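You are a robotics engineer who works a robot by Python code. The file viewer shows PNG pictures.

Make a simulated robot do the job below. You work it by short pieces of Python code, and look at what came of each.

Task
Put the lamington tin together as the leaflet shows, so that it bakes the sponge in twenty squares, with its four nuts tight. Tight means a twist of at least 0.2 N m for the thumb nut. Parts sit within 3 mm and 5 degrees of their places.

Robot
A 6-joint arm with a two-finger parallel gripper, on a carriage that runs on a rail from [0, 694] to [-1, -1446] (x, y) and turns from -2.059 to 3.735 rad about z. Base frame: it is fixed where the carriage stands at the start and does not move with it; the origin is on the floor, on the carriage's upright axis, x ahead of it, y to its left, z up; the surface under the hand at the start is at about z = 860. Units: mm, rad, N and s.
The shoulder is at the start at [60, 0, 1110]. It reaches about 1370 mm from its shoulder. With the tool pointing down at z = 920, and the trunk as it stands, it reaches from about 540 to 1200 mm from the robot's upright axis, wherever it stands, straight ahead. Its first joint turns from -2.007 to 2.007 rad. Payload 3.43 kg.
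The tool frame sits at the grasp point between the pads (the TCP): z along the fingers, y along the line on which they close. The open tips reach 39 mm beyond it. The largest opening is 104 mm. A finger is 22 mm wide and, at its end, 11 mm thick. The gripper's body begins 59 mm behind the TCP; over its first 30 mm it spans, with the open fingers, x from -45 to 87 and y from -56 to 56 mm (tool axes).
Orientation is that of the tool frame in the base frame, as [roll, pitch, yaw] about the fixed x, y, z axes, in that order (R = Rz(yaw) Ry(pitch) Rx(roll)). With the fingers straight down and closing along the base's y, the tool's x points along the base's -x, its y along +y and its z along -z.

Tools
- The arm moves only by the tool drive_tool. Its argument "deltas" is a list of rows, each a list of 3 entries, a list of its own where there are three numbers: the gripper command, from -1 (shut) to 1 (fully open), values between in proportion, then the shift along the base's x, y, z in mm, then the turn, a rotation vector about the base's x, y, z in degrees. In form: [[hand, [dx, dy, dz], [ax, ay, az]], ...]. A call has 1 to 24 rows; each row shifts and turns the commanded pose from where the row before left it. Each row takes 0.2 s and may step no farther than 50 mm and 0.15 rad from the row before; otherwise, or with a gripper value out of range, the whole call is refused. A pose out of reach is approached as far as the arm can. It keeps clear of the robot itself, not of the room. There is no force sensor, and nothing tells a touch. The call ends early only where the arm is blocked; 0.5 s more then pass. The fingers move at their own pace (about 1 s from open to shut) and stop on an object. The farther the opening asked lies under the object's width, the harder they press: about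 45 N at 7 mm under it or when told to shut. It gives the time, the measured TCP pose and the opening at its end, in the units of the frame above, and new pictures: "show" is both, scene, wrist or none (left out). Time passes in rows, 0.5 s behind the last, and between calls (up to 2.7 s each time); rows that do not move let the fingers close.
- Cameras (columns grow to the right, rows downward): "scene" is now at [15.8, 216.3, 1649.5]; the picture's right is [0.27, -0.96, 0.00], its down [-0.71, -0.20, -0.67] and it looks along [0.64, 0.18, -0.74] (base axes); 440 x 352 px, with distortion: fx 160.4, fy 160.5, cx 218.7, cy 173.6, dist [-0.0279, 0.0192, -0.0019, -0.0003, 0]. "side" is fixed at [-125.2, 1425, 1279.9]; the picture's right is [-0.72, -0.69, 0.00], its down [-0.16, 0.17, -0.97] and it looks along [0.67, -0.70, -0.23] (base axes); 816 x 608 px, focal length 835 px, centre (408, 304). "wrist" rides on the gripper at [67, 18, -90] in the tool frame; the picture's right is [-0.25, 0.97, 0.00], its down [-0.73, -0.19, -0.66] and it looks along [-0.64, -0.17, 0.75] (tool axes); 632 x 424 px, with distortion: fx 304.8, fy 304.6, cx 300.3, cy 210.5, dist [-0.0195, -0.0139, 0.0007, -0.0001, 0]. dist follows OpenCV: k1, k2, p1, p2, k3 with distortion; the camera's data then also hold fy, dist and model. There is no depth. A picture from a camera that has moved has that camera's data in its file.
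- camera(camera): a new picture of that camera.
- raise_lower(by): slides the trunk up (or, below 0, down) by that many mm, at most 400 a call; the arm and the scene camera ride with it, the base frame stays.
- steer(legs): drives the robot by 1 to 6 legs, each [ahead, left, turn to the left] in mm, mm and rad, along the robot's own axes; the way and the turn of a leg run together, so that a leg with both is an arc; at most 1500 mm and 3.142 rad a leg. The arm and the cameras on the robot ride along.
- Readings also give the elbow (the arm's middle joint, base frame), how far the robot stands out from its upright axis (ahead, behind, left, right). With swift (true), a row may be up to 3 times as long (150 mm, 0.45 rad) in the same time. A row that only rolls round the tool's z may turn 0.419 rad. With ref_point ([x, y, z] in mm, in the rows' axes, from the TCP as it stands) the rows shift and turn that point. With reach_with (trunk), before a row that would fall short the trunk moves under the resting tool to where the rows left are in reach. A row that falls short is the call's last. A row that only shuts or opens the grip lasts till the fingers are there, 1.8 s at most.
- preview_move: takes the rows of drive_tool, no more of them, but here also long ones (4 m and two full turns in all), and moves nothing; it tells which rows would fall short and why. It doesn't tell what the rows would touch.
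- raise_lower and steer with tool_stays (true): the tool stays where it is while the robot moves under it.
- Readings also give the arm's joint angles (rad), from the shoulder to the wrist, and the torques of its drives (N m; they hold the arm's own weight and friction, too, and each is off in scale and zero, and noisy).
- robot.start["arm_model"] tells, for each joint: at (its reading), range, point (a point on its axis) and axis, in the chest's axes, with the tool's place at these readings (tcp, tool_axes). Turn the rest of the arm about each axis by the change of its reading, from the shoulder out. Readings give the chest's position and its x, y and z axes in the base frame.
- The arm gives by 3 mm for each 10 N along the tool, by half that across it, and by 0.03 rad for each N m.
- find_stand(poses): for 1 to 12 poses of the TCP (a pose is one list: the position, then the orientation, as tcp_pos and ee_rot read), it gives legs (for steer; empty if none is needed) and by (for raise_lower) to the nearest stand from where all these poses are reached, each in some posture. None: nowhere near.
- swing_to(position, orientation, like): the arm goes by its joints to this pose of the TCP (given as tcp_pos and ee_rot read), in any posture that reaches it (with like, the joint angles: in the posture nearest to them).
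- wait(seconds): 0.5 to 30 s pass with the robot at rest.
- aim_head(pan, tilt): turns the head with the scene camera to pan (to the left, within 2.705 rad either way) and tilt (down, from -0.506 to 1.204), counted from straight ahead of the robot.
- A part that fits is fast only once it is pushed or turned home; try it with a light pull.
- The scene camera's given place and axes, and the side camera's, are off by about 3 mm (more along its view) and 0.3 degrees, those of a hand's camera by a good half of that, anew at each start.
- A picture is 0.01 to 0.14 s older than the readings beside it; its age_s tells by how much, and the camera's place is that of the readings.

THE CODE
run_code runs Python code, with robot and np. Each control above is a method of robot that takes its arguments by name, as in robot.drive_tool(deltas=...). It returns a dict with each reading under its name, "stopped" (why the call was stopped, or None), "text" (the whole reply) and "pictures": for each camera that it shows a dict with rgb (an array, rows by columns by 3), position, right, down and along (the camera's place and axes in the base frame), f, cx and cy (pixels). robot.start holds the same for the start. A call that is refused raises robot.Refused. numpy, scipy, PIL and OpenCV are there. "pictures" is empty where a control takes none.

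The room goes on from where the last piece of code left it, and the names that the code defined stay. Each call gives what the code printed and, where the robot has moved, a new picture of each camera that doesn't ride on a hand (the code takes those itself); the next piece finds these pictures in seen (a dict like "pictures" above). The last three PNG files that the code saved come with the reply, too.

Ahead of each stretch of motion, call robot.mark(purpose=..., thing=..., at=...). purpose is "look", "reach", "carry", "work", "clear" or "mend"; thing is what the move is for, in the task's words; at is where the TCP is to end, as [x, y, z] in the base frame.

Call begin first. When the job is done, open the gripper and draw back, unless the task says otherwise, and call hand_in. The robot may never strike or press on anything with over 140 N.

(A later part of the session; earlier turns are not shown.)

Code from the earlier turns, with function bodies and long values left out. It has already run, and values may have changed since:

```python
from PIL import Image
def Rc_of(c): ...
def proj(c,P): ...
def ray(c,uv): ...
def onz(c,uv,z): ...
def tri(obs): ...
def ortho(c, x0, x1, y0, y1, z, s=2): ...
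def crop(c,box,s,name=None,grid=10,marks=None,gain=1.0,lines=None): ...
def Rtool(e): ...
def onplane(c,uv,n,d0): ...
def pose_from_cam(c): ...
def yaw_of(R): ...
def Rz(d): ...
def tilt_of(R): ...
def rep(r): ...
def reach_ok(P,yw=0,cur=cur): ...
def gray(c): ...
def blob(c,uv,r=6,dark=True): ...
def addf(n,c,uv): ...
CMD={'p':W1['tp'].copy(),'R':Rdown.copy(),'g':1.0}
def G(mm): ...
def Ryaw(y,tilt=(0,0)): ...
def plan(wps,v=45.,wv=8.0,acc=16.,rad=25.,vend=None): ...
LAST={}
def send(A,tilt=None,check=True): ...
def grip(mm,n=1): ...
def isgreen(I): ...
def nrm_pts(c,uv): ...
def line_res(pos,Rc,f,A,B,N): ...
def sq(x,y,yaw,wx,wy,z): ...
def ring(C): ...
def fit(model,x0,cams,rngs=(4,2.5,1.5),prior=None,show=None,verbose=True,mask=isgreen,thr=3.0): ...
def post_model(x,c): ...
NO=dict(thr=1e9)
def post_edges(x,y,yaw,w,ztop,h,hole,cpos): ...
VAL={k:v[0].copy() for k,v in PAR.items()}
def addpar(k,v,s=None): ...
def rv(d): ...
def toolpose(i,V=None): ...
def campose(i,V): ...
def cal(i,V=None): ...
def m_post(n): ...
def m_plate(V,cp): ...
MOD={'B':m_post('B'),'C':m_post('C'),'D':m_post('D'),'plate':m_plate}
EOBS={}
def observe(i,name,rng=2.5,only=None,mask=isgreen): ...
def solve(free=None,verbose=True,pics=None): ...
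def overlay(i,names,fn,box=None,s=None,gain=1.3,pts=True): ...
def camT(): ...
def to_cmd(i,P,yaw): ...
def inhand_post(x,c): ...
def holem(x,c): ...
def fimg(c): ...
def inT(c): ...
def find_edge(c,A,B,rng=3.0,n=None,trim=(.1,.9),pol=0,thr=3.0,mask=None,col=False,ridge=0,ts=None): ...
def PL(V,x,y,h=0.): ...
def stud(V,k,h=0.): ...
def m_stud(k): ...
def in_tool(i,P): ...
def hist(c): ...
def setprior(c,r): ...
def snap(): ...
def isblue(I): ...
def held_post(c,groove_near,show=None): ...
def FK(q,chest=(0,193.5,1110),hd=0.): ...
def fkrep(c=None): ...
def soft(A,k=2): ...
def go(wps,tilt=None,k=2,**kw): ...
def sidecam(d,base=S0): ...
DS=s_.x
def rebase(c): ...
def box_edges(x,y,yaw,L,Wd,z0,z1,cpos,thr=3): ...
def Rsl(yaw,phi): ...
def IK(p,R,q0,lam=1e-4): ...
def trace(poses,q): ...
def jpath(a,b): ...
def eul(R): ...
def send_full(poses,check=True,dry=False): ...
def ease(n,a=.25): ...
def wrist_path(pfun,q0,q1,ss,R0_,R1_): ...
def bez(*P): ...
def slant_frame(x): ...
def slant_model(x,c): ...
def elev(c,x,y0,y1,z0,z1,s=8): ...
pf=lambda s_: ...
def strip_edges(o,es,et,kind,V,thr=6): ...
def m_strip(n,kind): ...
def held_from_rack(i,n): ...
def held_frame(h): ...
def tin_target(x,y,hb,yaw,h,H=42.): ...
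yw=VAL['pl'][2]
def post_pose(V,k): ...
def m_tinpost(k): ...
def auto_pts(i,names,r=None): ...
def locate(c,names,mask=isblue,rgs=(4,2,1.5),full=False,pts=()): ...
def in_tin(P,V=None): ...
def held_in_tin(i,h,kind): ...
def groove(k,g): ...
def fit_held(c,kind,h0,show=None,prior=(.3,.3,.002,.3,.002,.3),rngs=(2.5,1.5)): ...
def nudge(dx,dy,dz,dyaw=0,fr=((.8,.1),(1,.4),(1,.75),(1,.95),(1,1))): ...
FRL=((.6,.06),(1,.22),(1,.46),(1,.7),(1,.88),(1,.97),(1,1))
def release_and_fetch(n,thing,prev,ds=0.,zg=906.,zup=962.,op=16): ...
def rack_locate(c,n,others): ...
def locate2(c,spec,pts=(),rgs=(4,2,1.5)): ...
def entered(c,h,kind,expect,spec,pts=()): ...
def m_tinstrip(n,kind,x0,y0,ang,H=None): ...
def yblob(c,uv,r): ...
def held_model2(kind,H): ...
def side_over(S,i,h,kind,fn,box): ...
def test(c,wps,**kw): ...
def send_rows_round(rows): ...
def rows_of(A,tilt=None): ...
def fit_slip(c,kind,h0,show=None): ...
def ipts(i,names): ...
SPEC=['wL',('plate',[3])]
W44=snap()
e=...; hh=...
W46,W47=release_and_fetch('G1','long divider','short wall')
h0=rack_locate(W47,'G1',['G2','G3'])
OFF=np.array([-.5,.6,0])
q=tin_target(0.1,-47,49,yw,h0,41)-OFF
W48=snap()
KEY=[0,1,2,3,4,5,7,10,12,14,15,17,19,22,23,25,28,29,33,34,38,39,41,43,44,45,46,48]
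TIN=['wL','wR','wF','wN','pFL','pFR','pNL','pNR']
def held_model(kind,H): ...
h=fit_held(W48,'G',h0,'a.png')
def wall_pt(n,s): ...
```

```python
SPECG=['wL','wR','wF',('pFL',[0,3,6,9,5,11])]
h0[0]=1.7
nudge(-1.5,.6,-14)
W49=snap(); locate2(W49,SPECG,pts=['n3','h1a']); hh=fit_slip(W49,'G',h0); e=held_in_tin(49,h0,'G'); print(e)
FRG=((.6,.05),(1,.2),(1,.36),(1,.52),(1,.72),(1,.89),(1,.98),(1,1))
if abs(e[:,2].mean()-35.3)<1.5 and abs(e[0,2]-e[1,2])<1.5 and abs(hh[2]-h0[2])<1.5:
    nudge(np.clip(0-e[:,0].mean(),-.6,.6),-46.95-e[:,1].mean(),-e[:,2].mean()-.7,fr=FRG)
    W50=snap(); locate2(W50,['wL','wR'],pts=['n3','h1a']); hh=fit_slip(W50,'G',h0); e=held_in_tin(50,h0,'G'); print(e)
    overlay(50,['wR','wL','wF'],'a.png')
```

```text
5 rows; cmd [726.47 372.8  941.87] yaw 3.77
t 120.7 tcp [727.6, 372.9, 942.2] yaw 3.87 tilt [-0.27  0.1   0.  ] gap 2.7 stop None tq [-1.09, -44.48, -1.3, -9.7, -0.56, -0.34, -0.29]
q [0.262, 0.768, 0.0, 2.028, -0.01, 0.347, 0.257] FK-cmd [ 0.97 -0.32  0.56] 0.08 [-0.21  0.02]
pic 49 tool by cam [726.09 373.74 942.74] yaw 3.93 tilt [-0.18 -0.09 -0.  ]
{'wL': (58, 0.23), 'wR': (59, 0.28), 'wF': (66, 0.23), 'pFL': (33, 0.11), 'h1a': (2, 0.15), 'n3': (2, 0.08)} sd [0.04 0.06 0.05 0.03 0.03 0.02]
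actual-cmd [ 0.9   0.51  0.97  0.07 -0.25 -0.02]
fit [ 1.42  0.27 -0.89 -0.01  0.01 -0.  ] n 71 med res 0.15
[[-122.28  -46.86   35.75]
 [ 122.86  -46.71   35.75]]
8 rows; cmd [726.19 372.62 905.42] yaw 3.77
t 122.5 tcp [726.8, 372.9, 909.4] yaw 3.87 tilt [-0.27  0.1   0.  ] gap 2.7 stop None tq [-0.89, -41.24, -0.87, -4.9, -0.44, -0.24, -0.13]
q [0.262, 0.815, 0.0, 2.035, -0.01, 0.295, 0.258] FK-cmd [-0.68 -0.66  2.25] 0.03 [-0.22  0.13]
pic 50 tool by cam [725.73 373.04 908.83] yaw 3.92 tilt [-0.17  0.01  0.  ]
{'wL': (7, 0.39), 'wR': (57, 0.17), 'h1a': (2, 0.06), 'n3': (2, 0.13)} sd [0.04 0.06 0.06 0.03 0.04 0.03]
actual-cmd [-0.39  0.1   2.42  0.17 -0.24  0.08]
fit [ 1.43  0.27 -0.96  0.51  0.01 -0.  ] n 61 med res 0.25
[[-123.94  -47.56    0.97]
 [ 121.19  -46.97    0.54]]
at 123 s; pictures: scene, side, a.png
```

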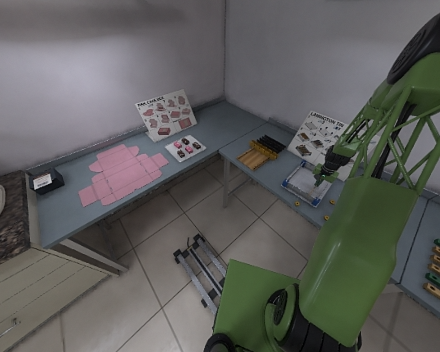

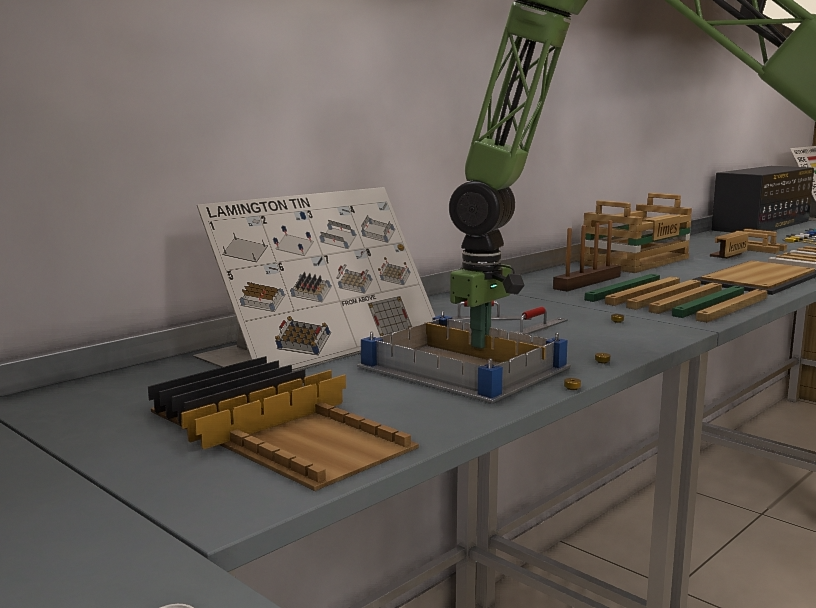

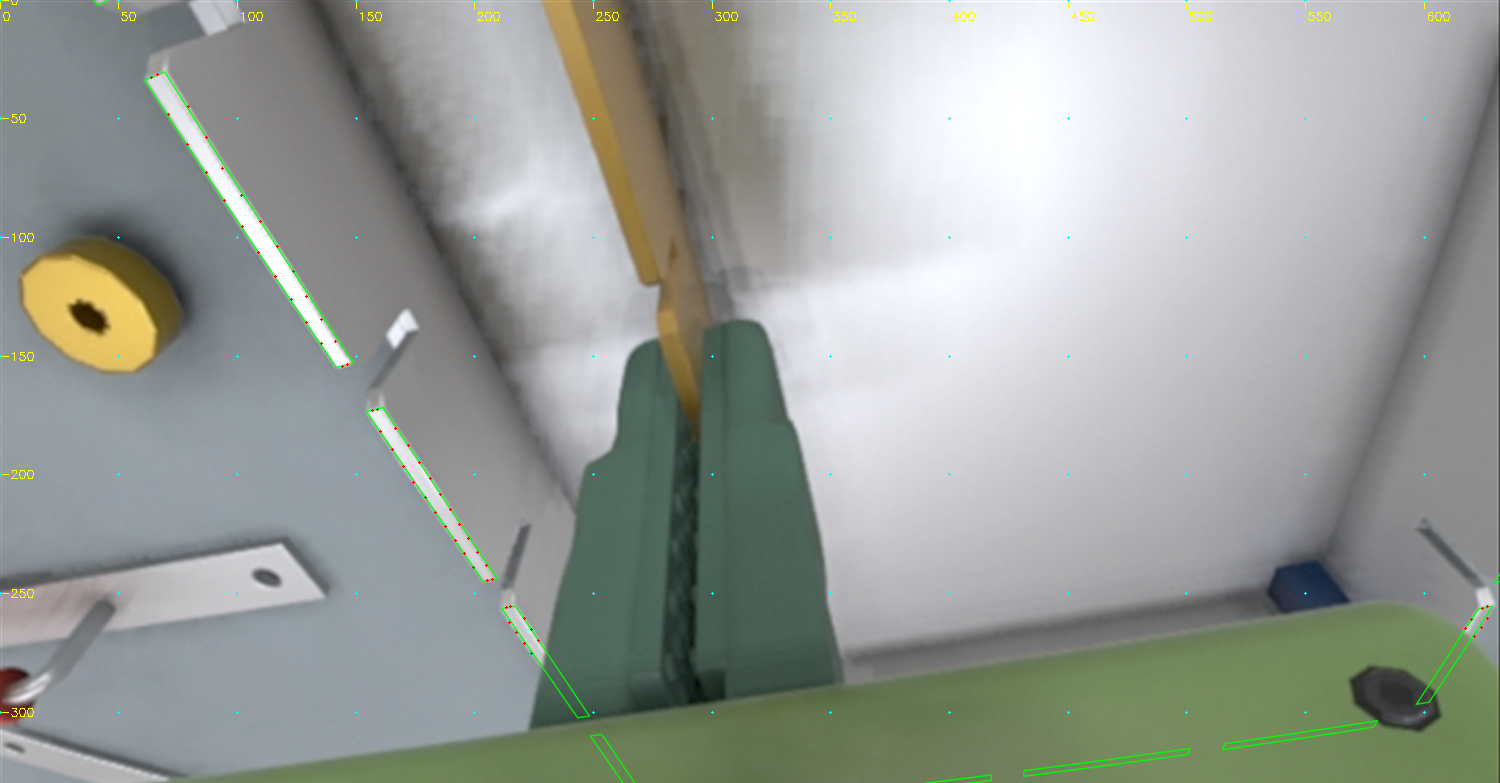

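```python
m_tinstrip('g1','G',0,-47,0,41.5); m_tinstrip('g2','G',0,0,0,41.5); m_tinstrip('g3','G',0,47,0,41.5)
def fetch_gold(n,others,y,prev):
    global h0
    ca,cb=release_and_fetch(n,'long divider',prev)
    h0=rack_locate(cb,n,others)
    hg=fit_held(cb,'G',h0); hs=fit_slip(cb,'G',h0)
    assert 1<LAST['r']['finger_gap']<4
    h0[1]=.2; h0[3:]=0
    q=tin_target(0.1,y,49,yw,h0,41)-OFF
    robot.mark(purpose='carry',thing='long divider',at=list(q-[0,0,49]))
    go([(CMD['p'][0],CMD['p'][1],982,CMD['yaw'],None,25),(q[0],q[1],982,yw,None),(q[0],q[1],q[2],yw,None,12)],rad=[18,12])
    return ca,cb,snap()
OFFR=np.array([-.5,1.3,.4]); OFF=np.array([0.2,.5,.3])
W51,W52,W53=fetch_gold('G2',['G3','K1'],0,'long divider')
locate2(W53,SPECG,pts=['h1a'])
for rg in (3,1.5): observe(53,'g1',rg); solve(free=['g1'],pics=[53],verbose=rg<2)
h=fit_held(W53,'G',h0); hs=fit_slip(W53,'G',h0); print(held_in_tin(53,h,'G')); print(held_in_tin(53,h0,'G'))
overlay(53,['pFL','wL','wF','wR','g1'],'b.png')
```

```text
1 rows; cmd [726.19 372.62 905.42] yaw 3.77
t 123.2 tcp [725.3, 373.5, 905.2] yaw 3.99 tilt [ 0.16 -0.22 -0.  ] gap 16.0 stop None tq [0.78, -47.07, -2.29, -7.65, -0.42, -0.59, -0.17]
pic 51 tool by cam [725.99 373.62 905.01] yaw 3.93 tilt [ 0.12 -0.29 -0.  ]
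18 rows; cmd [728.41 794.03 905.6 ] yaw 90.00
t 127.0 tcp [728.5, 793.3, 905.7] yaw 89.76 tilt [-0.   -0.03 -0.  ] gap 14.3 stop None tq [-1.09, -56.62, -0.51, -13.2, -0.46, -0.35, -0.32]
q [-0.182, 0.997, 0.0, 1.457, -0.002, 0.688, -0.808] FK-cmd [-1.36  0.07 -0.61] -0.14 [-0.07 -0.03]
1 rows; cmd [728.41 794.03 905.6 ] yaw 90.00
t 127.8 tcp [728.4, 793.3, 905.9] yaw 89.76 tilt [-0.   -0.03 -0.  ] gap 2.9 stop None tq [-0.95, -55.2, -2.1, -14.45, -0.64, -0.58, -0.27]
pic 52 tool by cam [727.16 794.28 906.28] yaw 89.88 tilt [ 0.14 -0.08  0.  ]
{(52, 'G3'): (41, 0.26), (52, 'K1'): (41, 0.25)}
actual-cmd [-1.06  0.09  1.08 -0.19  0.1  -0.08]
from rack [-1.21 -0.55 -0.45  0.    0.1  -0.3 ]
fit [-1.95  0.01 -0.45  0.06  0.1  -0.08] n 80 med res 0.11
fit [-1.23  0.27 -1.96  0.26  0.11 -0.  ] n 77 med res 0.10
19 rows; cmd [720.99 419.06 955.74] yaw 3.77
t 132.1 tcp [720.6, 419.2, 956.0] yaw 3.87 tilt [ 0.09 -0.05 -0.  ] gap 2.9 stop None tq [-1.22, -46.32, -1.7, -8.29, -0.43, -0.7, -0.26]
q [0.199, 0.756, 0.0, 2.005, 0.007, 0.38, 0.302] FK-cmd [-0.56  0.25  0.05] 0.20 [0.15 0.02]
pic 53 tool by cam [720.37 419.73 956.8 ] yaw 3.82 tilt [ 0.15 -0.03  0.  ]
{'wL': (78, 0.18), 'wR': (103, 0.23), 'wF': (44, 0.17), 'pFL': (67, 0.28), 'h1a': (2, 0.16)} sd [0.04 0.06 0.03 0.03 0.02 0.02]
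actual-cmd [0.01 0.11 0.23 0.11 0.17 0.07]
g1 [-1.2  -0.4   0.14] +- [0.08 0.05 0.07]
fit [-2.22  0.1  -0.45 -0.12  0.   -0.21] n 73 med res 0.16
fit [-1.57  0.27 -2.    0.01  0.02 -0.  ] n 73 med res 0.15
[[-121.71   -0.85   49.04]
 [ 123.42    0.34   48.8 ]]
[[-122.72   -0.4    49.05]
 [ 122.41   -0.09   48.8 ]]
at 132 s; pictures: scene, side, b.png
```

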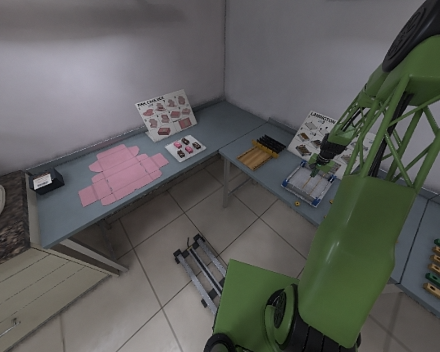

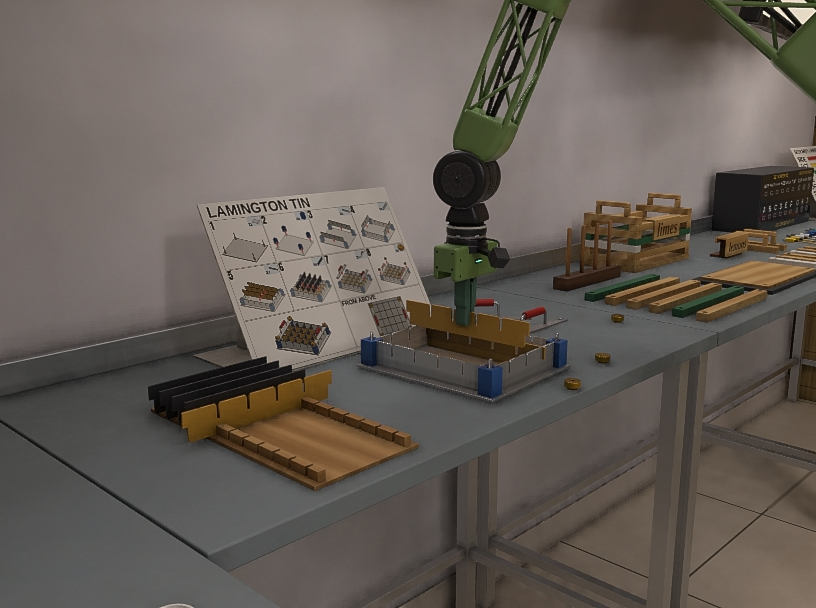

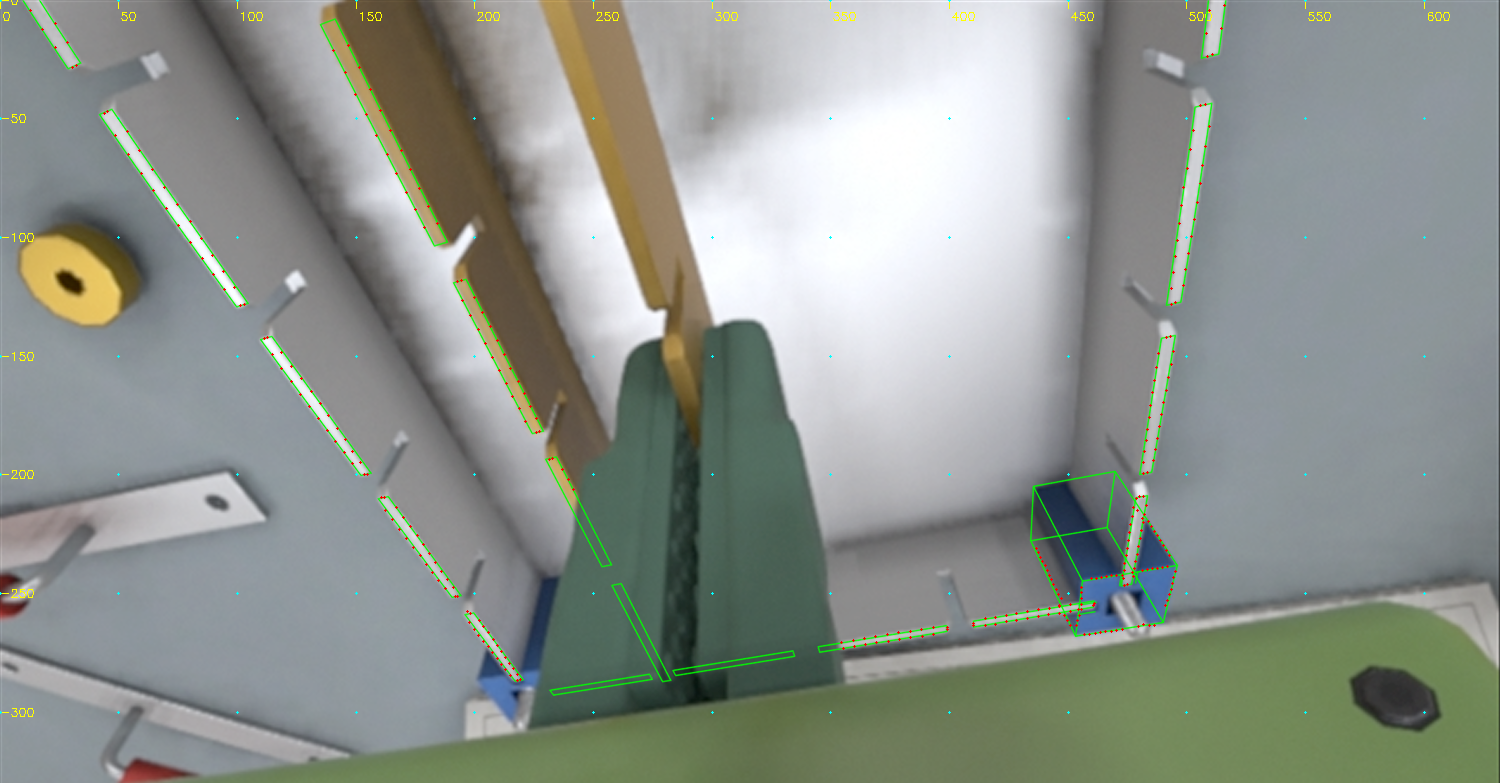

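```python
h0[0]=-1.6; h0[2]=-1.3
def lower(c,h,kind,x,y,H=None,over=.3,dyaw=0):
    e=held_in_tin(c['id'],h,kind); m=e.mean(0); D=m[2]+over
    hs=[m[2]-2.5,42.5,37.5,31,24.5,18.5,11,4,.6,-over]
    fr=[(min(1,.7+.3*j),(m[2]-z)/D) for j,z in enumerate(hs)]
    print('ends',e,'move',x-m[0],y-m[1])
    return nudge(x-m[0],y-m[1],-D,dyaw,fr=fr)
lower(W53,h0,'G',0.1,0.0)
W54=snap(); locate2(W54,['wL','wR','g1']); hh=fit_slip(W54,'G',h0); e=held_in_tin(54,h0,'G'); print(e)
overlay(54,['wR','wL','g1'],'a.png')
```

```text
ends [[-122.33   -0.41   49.9 ]
 [ 122.8    -0.1    49.65]] move -0.1347669395994103 0.2510877929976261
10 rows; cmd [720.84 419.3  905.67] yaw 3.77
t 134.2 tcp [720.6, 418.8, 906.7] yaw 3.87 tilt [ 0.22 -0.16 -0.  ] gap 2.9 stop None tq [-1.16, -46.87, -1.02, -6.22, -0.55, -0.47, -0.37]
q [0.199, 0.822, 0.0, 2.012, 0.009, 0.305, 0.302] FK-cmd [-0.54 -0.02  1.14] 0.08 [ 0.2  -0.08]
pic 54 tool by cam [719.82 419.94 908.09] yaw 3.87 tilt [ 0.12 -0.18 -0.  ]
{'wL': (56, 0.16), 'wR': (56, 0.29), 'g1': (57, 0.15)} sd [0.03 0.03 0.02 0.02 0.03 0.02]
actual-cmd [ 0.06 -0.07  1.05  0.1   0.17 -0.04]
fit [-1.52  0.27 -2.16  1.35  0.    0.  ] n 71 med res 0.18
[[-122.35   -0.33    0.41]
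 [ 122.78   -0.06    0.64]]
at 134 s; pictures: scene, side, a.png
```

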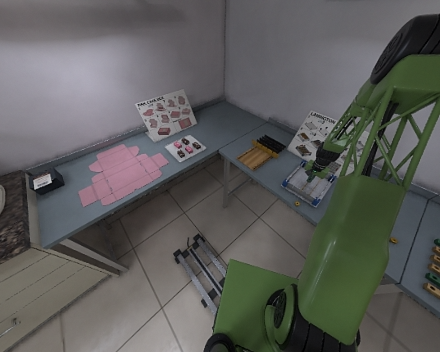

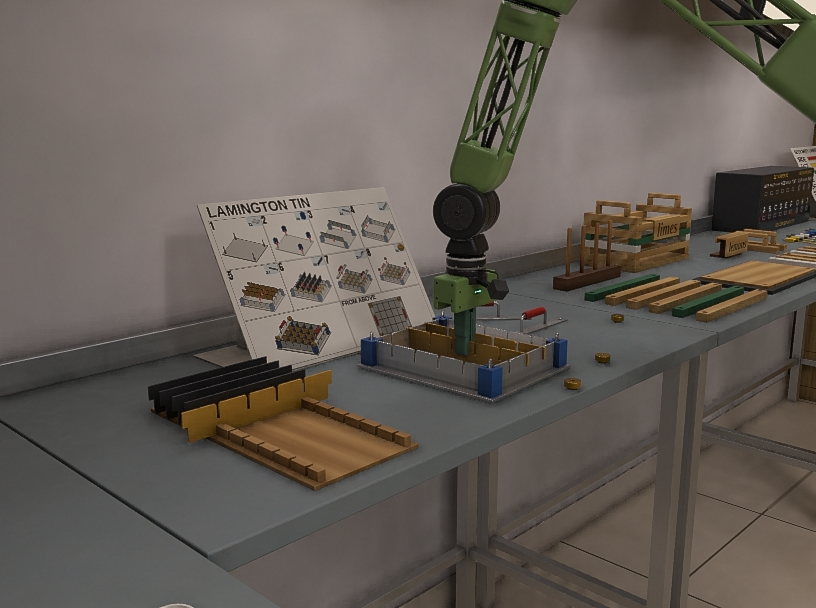

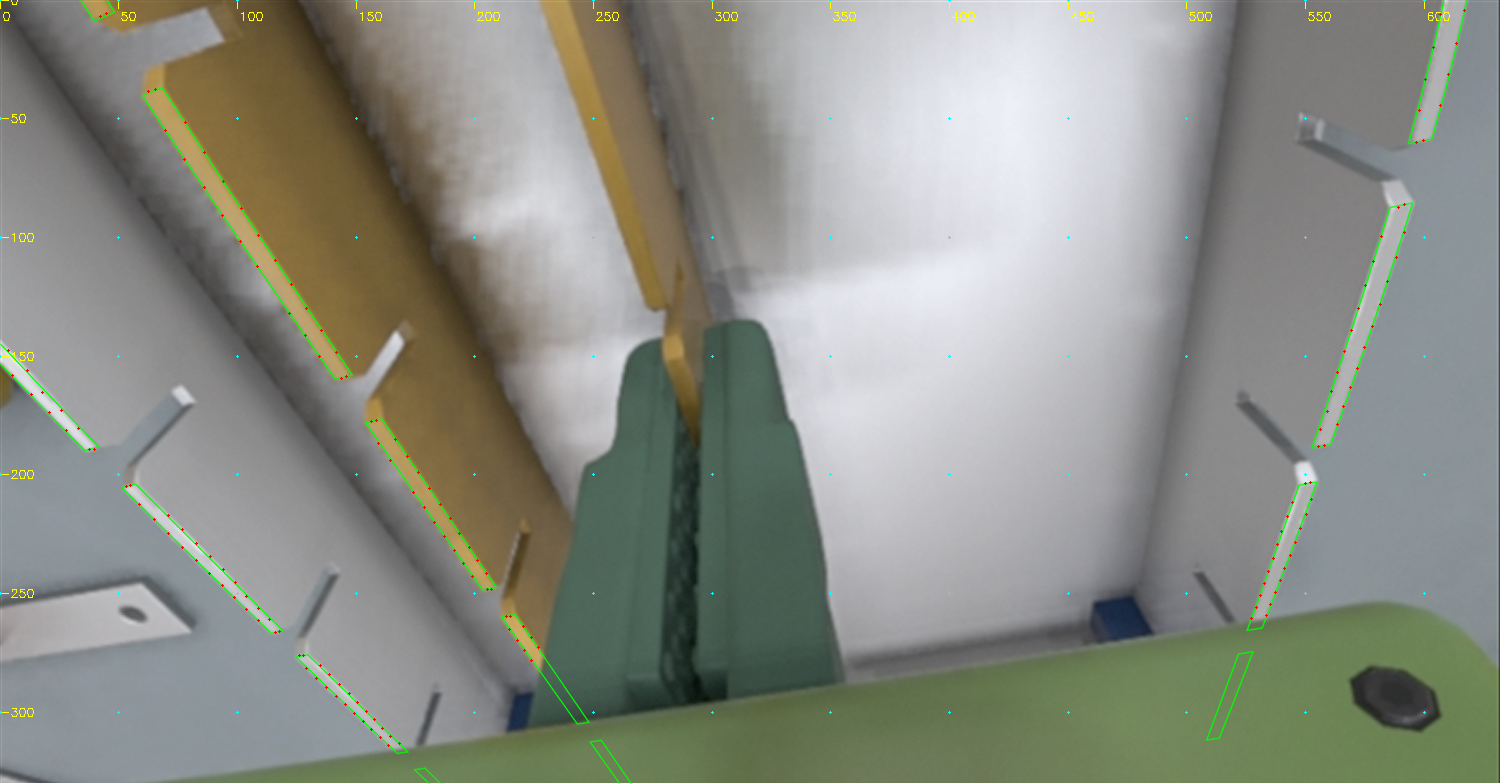

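```python
OFFR=np.array([-.7,.9,.6]); OFF=np.array([-.3,.6,.2])
W55,W56,W57=fetch_gold('G3',['K1','K2'],47,'long divider')
locate2(W57,['wL','wR','wF','g1',('pFR',[0,3,6,9]),('plate',[2])])
for rg in (3,1.5): observe(57,'g2',rg); solve(free=['g2'],pics=[57],verbose=rg<2)
h=fit_held(W57,'G',h0); hs=fit_slip(W57,'G',h0); print(held_in_tin(57,hs,'G')); print(held_in_tin(57,h0,'G'))
overlay(57,['pFR','wL','wF','wR','g1','g2'],'b.png')
overlay(56,['K1','K2','K3','K4'],'a.png',(0,0,330,330),gain=2)
```

```text
1 rows; cmd [720.84 419.3  905.67] yaw 3.77
t 134.9 tcp [721.0, 418.4, 906.8] yaw 3.87 tilt [ 0.22 -0.16 -0.  ] gap 16.1 stop None tq [-0.29, -45.09, 0.17, -7.34, -0.44, -0.29, -0.09]
pic 55 tool by cam [720.36 418.73 905.45] yaw 3.89 tilt [ 0.1  -0.14 -0.  ]
18 rows; cmd [759.57 794.57 905.4 ] yaw 90.00
t 138.8 tcp [758.6, 795.1, 907.3] yaw 89.76 tilt [-0.17 -0.09 -0.  ] gap 13.5 stop None tq [-1.66, -57.0, -0.94, -14.05, -0.35, -0.42, -0.3]
q [-0.159, 1.021, 0.0, 1.384, -0.002, 0.738, -0.829] FK-cmd [-0.72 -0.62  1.43] -0.26 [-0.11  0.01]
1 rows; cmd [759.57 794.57 905.4 ] yaw 90.00
t 139.6 tcp [758.7, 795.2, 907.0] yaw 89.76 tilt [-0.17  0.03 -0.  ] gap 3.1 stop None tq [-0.61, -56.15, -1.57, -14.0, -0.62, -0.37, -0.22]
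pic 56 tool by cam [757.83 793.27 907.17] yaw 89.78 tilt [-0.1   0.02  0.  ]
{(56, 'K1'): (26, 0.13), (56, 'K2'): (41, 0.18)}
actual-cmd [-1.04 -0.34  1.67 -0.25 -0.15  0.03]
from rack [-1.24 -0.34 -0.06  0.   -0.15 -0.37]
fit [-1.24 -0.01 -0.06  0.1  -0.15 -0.03] n 74 med res 0.15
fit [-1.49  0.27 -1.51  0.27 -0.14 -0.  ] n 78 med res 0.12
19 rows; cmd [718.34 465.85 956.23] yaw 3.77
t 143.7 tcp [719.2, 467.0, 957.4] yaw 3.87 tilt [ 0.14  0.18 -0.  ] gap 3.1 stop None tq [-1.49, -45.68, -1.58, -9.84, -0.6, -0.42, -0.25]
q [0.14, 0.766, 0.0, 1.967, 0.005, 0.41, 0.367] FK-cmd [-0.58 -1.    0.61] -0.03 [0.07 0.12]
pic 57 tool by cam [717.81 465.49 957.23] yaw 3.75 tilt [-0.01  0.06 -0.  ]
{'wL': (81, 0.32), 'wR': (83, 0.22), 'wF': (44, 0.32), 'g1': (97, 0.11), 'pFR': (35, 0.1), 'plate': (29, 1.1)} sd [0.05 0.05 0.05 0.03 0.02 0.02]
actual-cmd [ 0.2  -0.51  0.39 -0.01  0.08  0.07]
g2 [-0.   -0.61  0.04] +- [0.05 0.05 0.07]
fit [-1.55  0.03 -0.06 -0.15  0.   -0.11] n 69 med res 0.15
fit [-1.75  0.27 -1.62  0.01  0.02 -0.  ] n 73 med res 0.12
[[-121.59   46.07   50.93]
 [ 123.54   45.89   50.57]]
[[-122.09   46.01   49.34]
 [ 123.04   45.83   49.05]]
at 144 s; pictures: scene, side, b.png, a.png
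```

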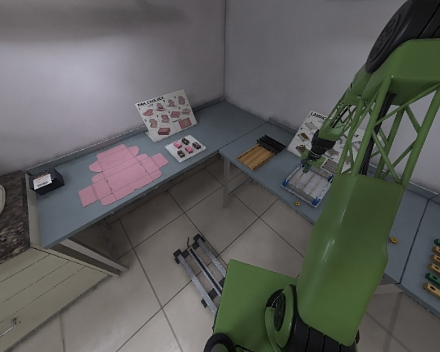

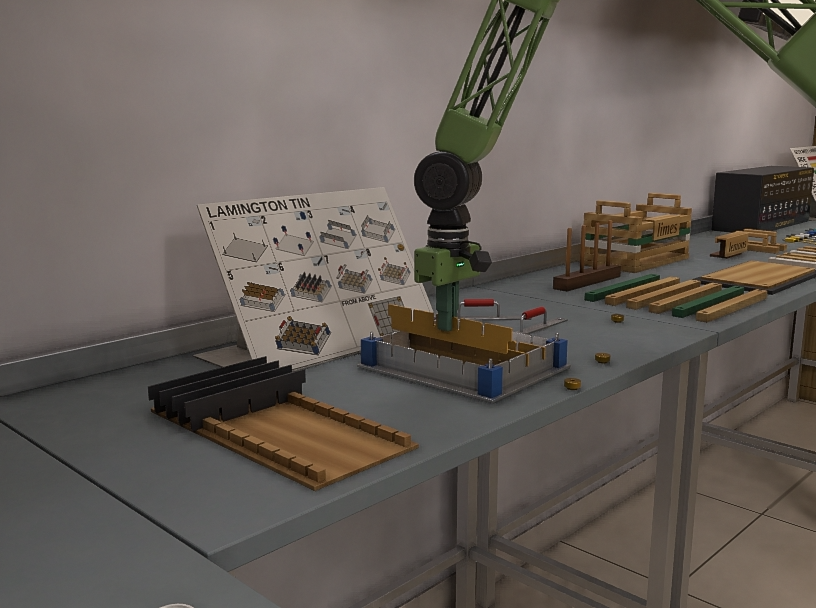

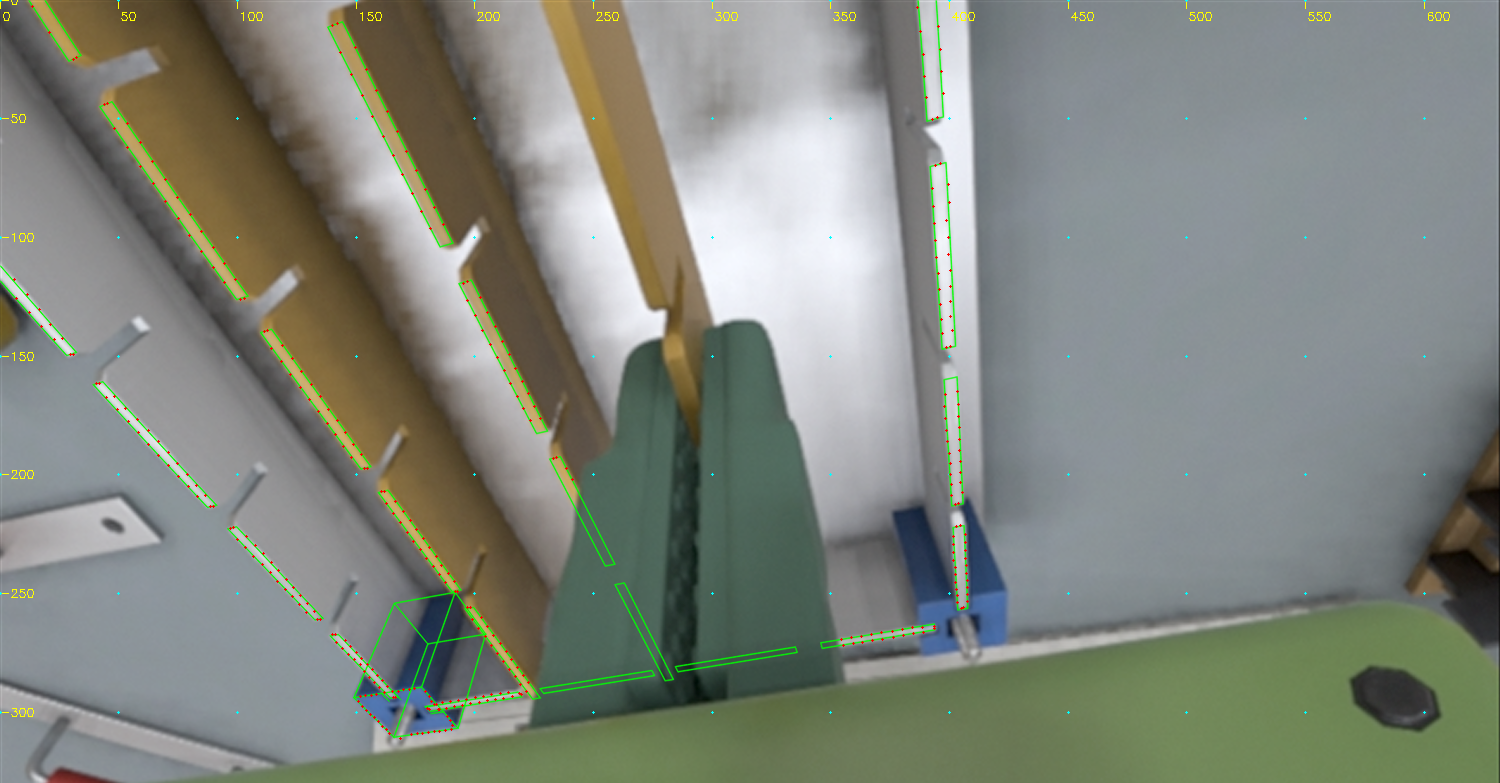

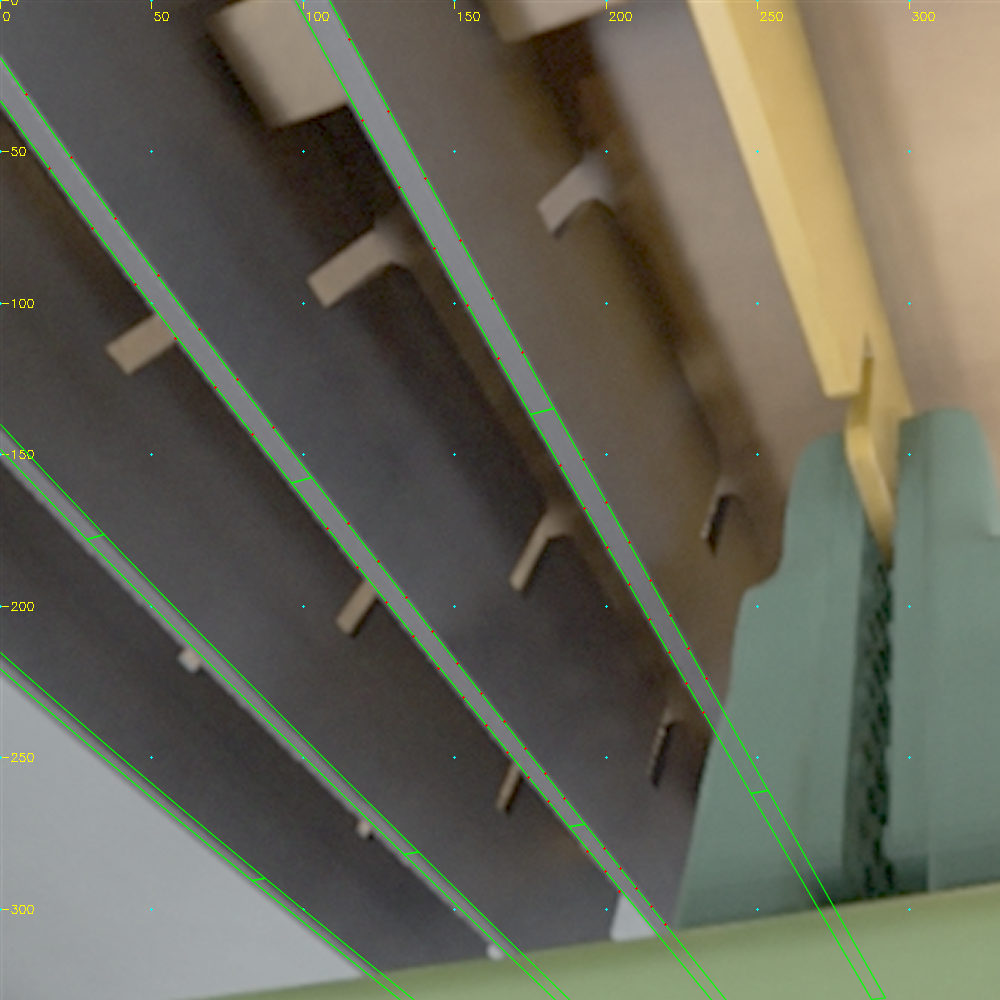

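```python
h0[0]=-1.5; h0[2]=-.9
lower(W57,h0,'G',0.1,46.9)
W58=snap(); locate2(W58,['wL','wR','g1','g2']); hh=fit_slip(W58,'G',h0); e=held_in_tin(58,h0,'G'); print(e)
overlay(58,['wR','wL','g1','g2'],'a.png')
S57=sidecam(DS,seen['side'])
Image.fromarray(np.vstack([elev(cal(56),789.3,740,880,858,915,10),elev(S57,789.3,685,910,858,915,6.2222)[:,:1400]])).save('b.png')
```

```text
ends [[-121.83   46.01   50.18]
 [ 123.3    45.83   49.88]] move -0.6370216772978324 0.9800137832987019
10 rows; cmd [717.64 466.79 905.9 ] yaw 3.77
t 145.9 tcp [717.5, 466.9, 908.0] yaw 3.87 tilt [ 0.14  0.18 -0.  ] gap 3.1 stop None tq [-3.3, -44.34, -0.23, -6.83, -0.34, -0.32, -0.63]
q [0.138, 0.833, 0.0, 1.972, 0.005, 0.339, 0.367] FK-cmd [-0.34 -0.6   0.47] 0.08 [0.03 0.16]
pic 58 tool by cam [717.86 467.02 907.25] yaw 3.88 tilt [ 0.1   0.11 -0.  ]
{'wL': (51, 0.26), 'wR': (32, 0.61), 'g1': (56, 0.16), 'g2': (59, 0.12)} sd [0.03 0.02 0.03 0.03 0.03 0.02]
actual-cmd [ 0.64 -0.86  0.87  0.04  0.14  0.09]
fit [-1.71  0.27 -1.75  1.33 -0.    0.  ] n 76 med res 0.14
[[-122.06   46.55    0.34]
 [ 123.07   46.58    0.01]]
at 146 s; pictures: scene, side, a.png, b.png
```

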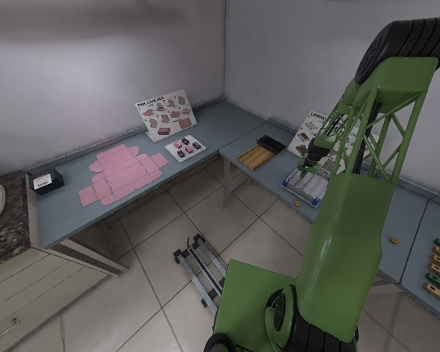

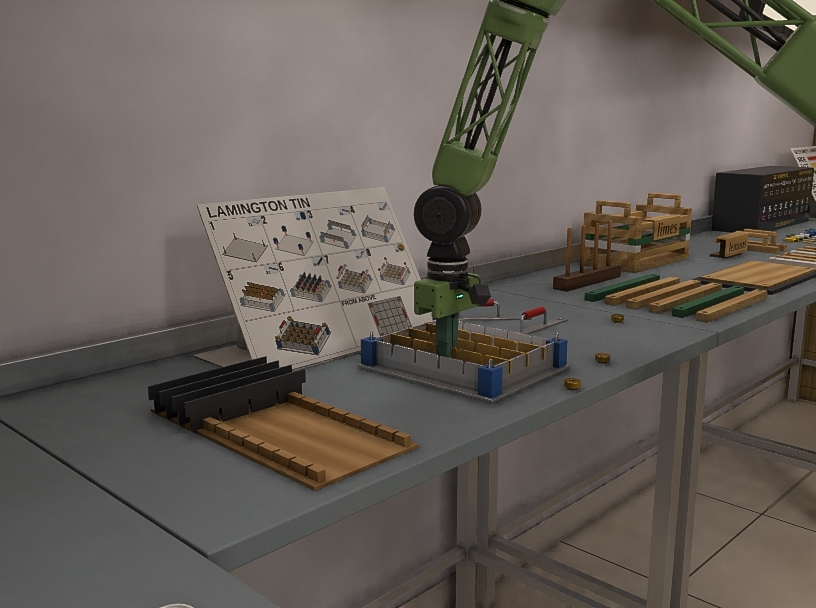

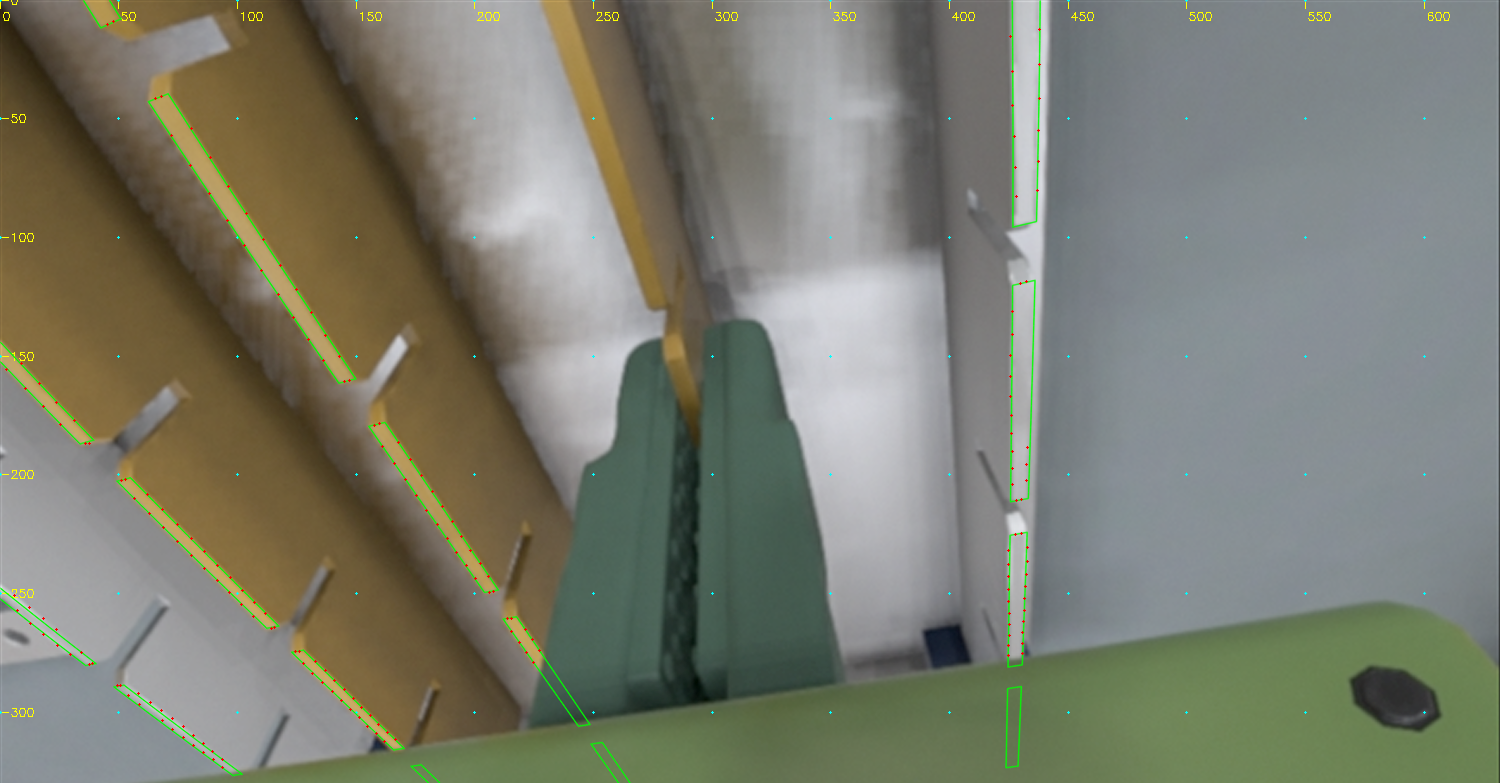

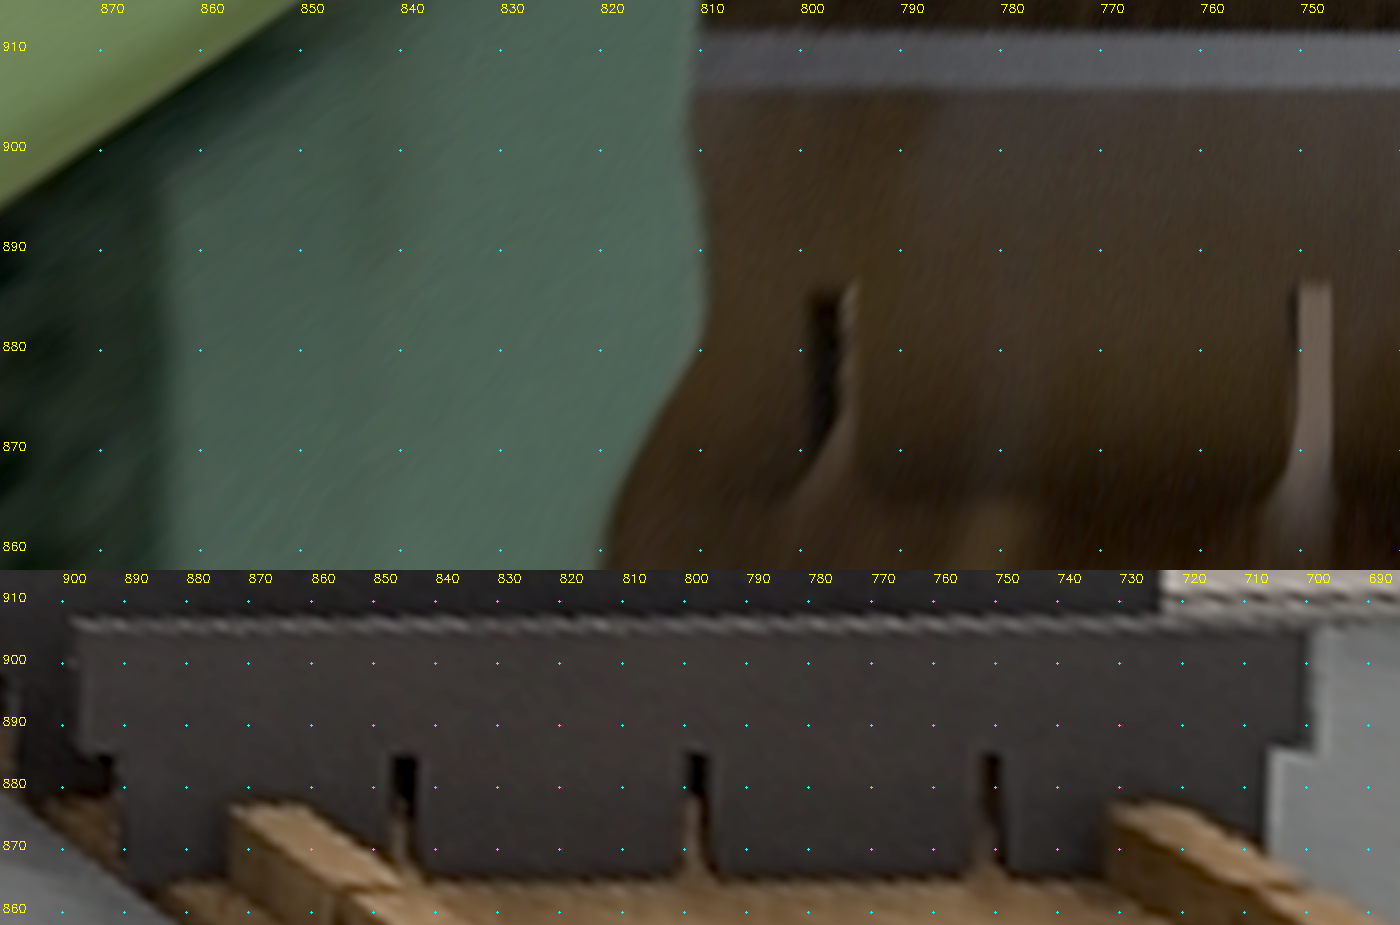

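```python
addpar('kslot',[2.2,41.3],[.3,.5])
def m_black(n):
    def f(V,cp):
        x=V[n]; a=np.radians(x[2]); es=np.array([np.cos(a),np.sin(a),0]); et=np.array([-es[1],es[0],0]); up=np.array([0,0,1.])
        o=np.array([x[0],x[1],V['zt'][0]+V['rk'][0]+V['kslot'][1]])
        E=strip_edges(o,es,et,'K',V,thr=2.5)
        for s in(-47,0,47):
            # the slot's edge that is nearer to the camera, on the face toward -x
            sg=-1 if np.dot(o+es*s-cp,es)>0 else 1
            p=o+es*(s+sg*V['kslot'][0])+et*1.43
            E.append((p-up*22,p-up*33,dict(n=5,thr=2.5,rmax=2.5) if np.dot(cp-o,et)>35 else NO))
        for sg in(-1,1):
            p=o+es*sg*V['stdim'][5]/2+et*1.43
            E.append((p-up*2,p-up*18,dict(n=5,thr=2.5,rmax=2.5) if sg==1 and np.dot(cp-o,et)>35 else NO))
        return E
    return f
KS=['K1','K2','K3','K4']
for n in KS: MOD[n]=m_black(n)
for k in list(EOBS):
    if k[1] in KS: EOBS.pop(k)
for n,x in zip(KS,(790.4,821.4,852.4,883.4)): addpar(n,[x,795.8,90],[1,2,.2])
RP=[17,18,19,22,23,26,27,32,37,42,47,52,56]
for rg in (3,2,1.5):
    for i in (22,23,26,42,47,52,56):
        for n in KS: observe(i,n,rg)
    solve(free=['c%d'%i for i in RP]+KS+['kslot','stdim','G1','G2','G3','S1','S2','L1','L2','rk'],pics=RP,verbose=KS+['kslot','stdim','G3','c56','rk'] if rg==1.5 else False)
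print({k:v for k,v in solve.res.items() if k[1] in KS})
overlay(52,KS,'a.png',(0,0,330,330),gain=2); overlay(56,KS,'b.png',(0,0,330,330),gain=2); overlay(22,KS,'c.png',(0,110,140,320),gain=1.6)
```

```text
c56 [ 1.18  0.71 -1.04 -0.05  0.03 -0.01] +- [0.16 0.13 0.16 0.05 0.05 0.04]
K1 [790.33 795.64  89.99] +- [0.15 0.16 0.04]
K2 [821.46 795.69  90.  ] +- [0.15 0.16 0.04]
K3 [852.59 795.7   89.98] +- [0.16 0.17 0.06]
K4 [883.68 795.73  89.91] +- [0.18 0.21 0.08]
kslot [ 2.2 41. ] +- [0.13 0.1 ]
stdim [ 46.91   3.96 217.6  170.89 245.45 197.39   2.9    2.94] +- [0.05 0.01 0.24 0.19 0.27 0.28 0.02 0.02]
G3 [759.24 795.47  89.97] +- [0.18 0.13 0.04]
rk [5.77] +- [0.14]
{(22, 'K1'): (17, 0.23), (22, 'K2'): (14, 0.1), (22, 'K3'): (24, 0.1), (22, 'K4'): (22, 0.08), (23, 'K4'): (2, 0.21), (26, 'K1'): (15, 0.04), (26, 'K2'): (5, 0.02), (42, 'K1'): (26, 0.08), (42, 'K2'): (17, 0.06), (42, 'K3'): (10, 0.07), (42, 'K4'): (2, 1.3), (47, 'K1'): (38, 0.18), (47, 'K2'): (29, 0.06), (47, 'K3'): (18, 0.09), (47, 'K4'): (5, 0.65), (52, 'K1'): (55, 0.08), (52, 'K2'): (44, 0.14), (52, 'K3'): (28, 0.09), (52, 'K4'): (9, 0.05), (56, 'K1'): (36, 0.18), (56, 'K2'): (55, 0.07), (56, 'K3'): (43, 0.08), (56, 'K4'): (15, 0.09)}
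at 146 s; pictures: a.png, b.png, c.png
```

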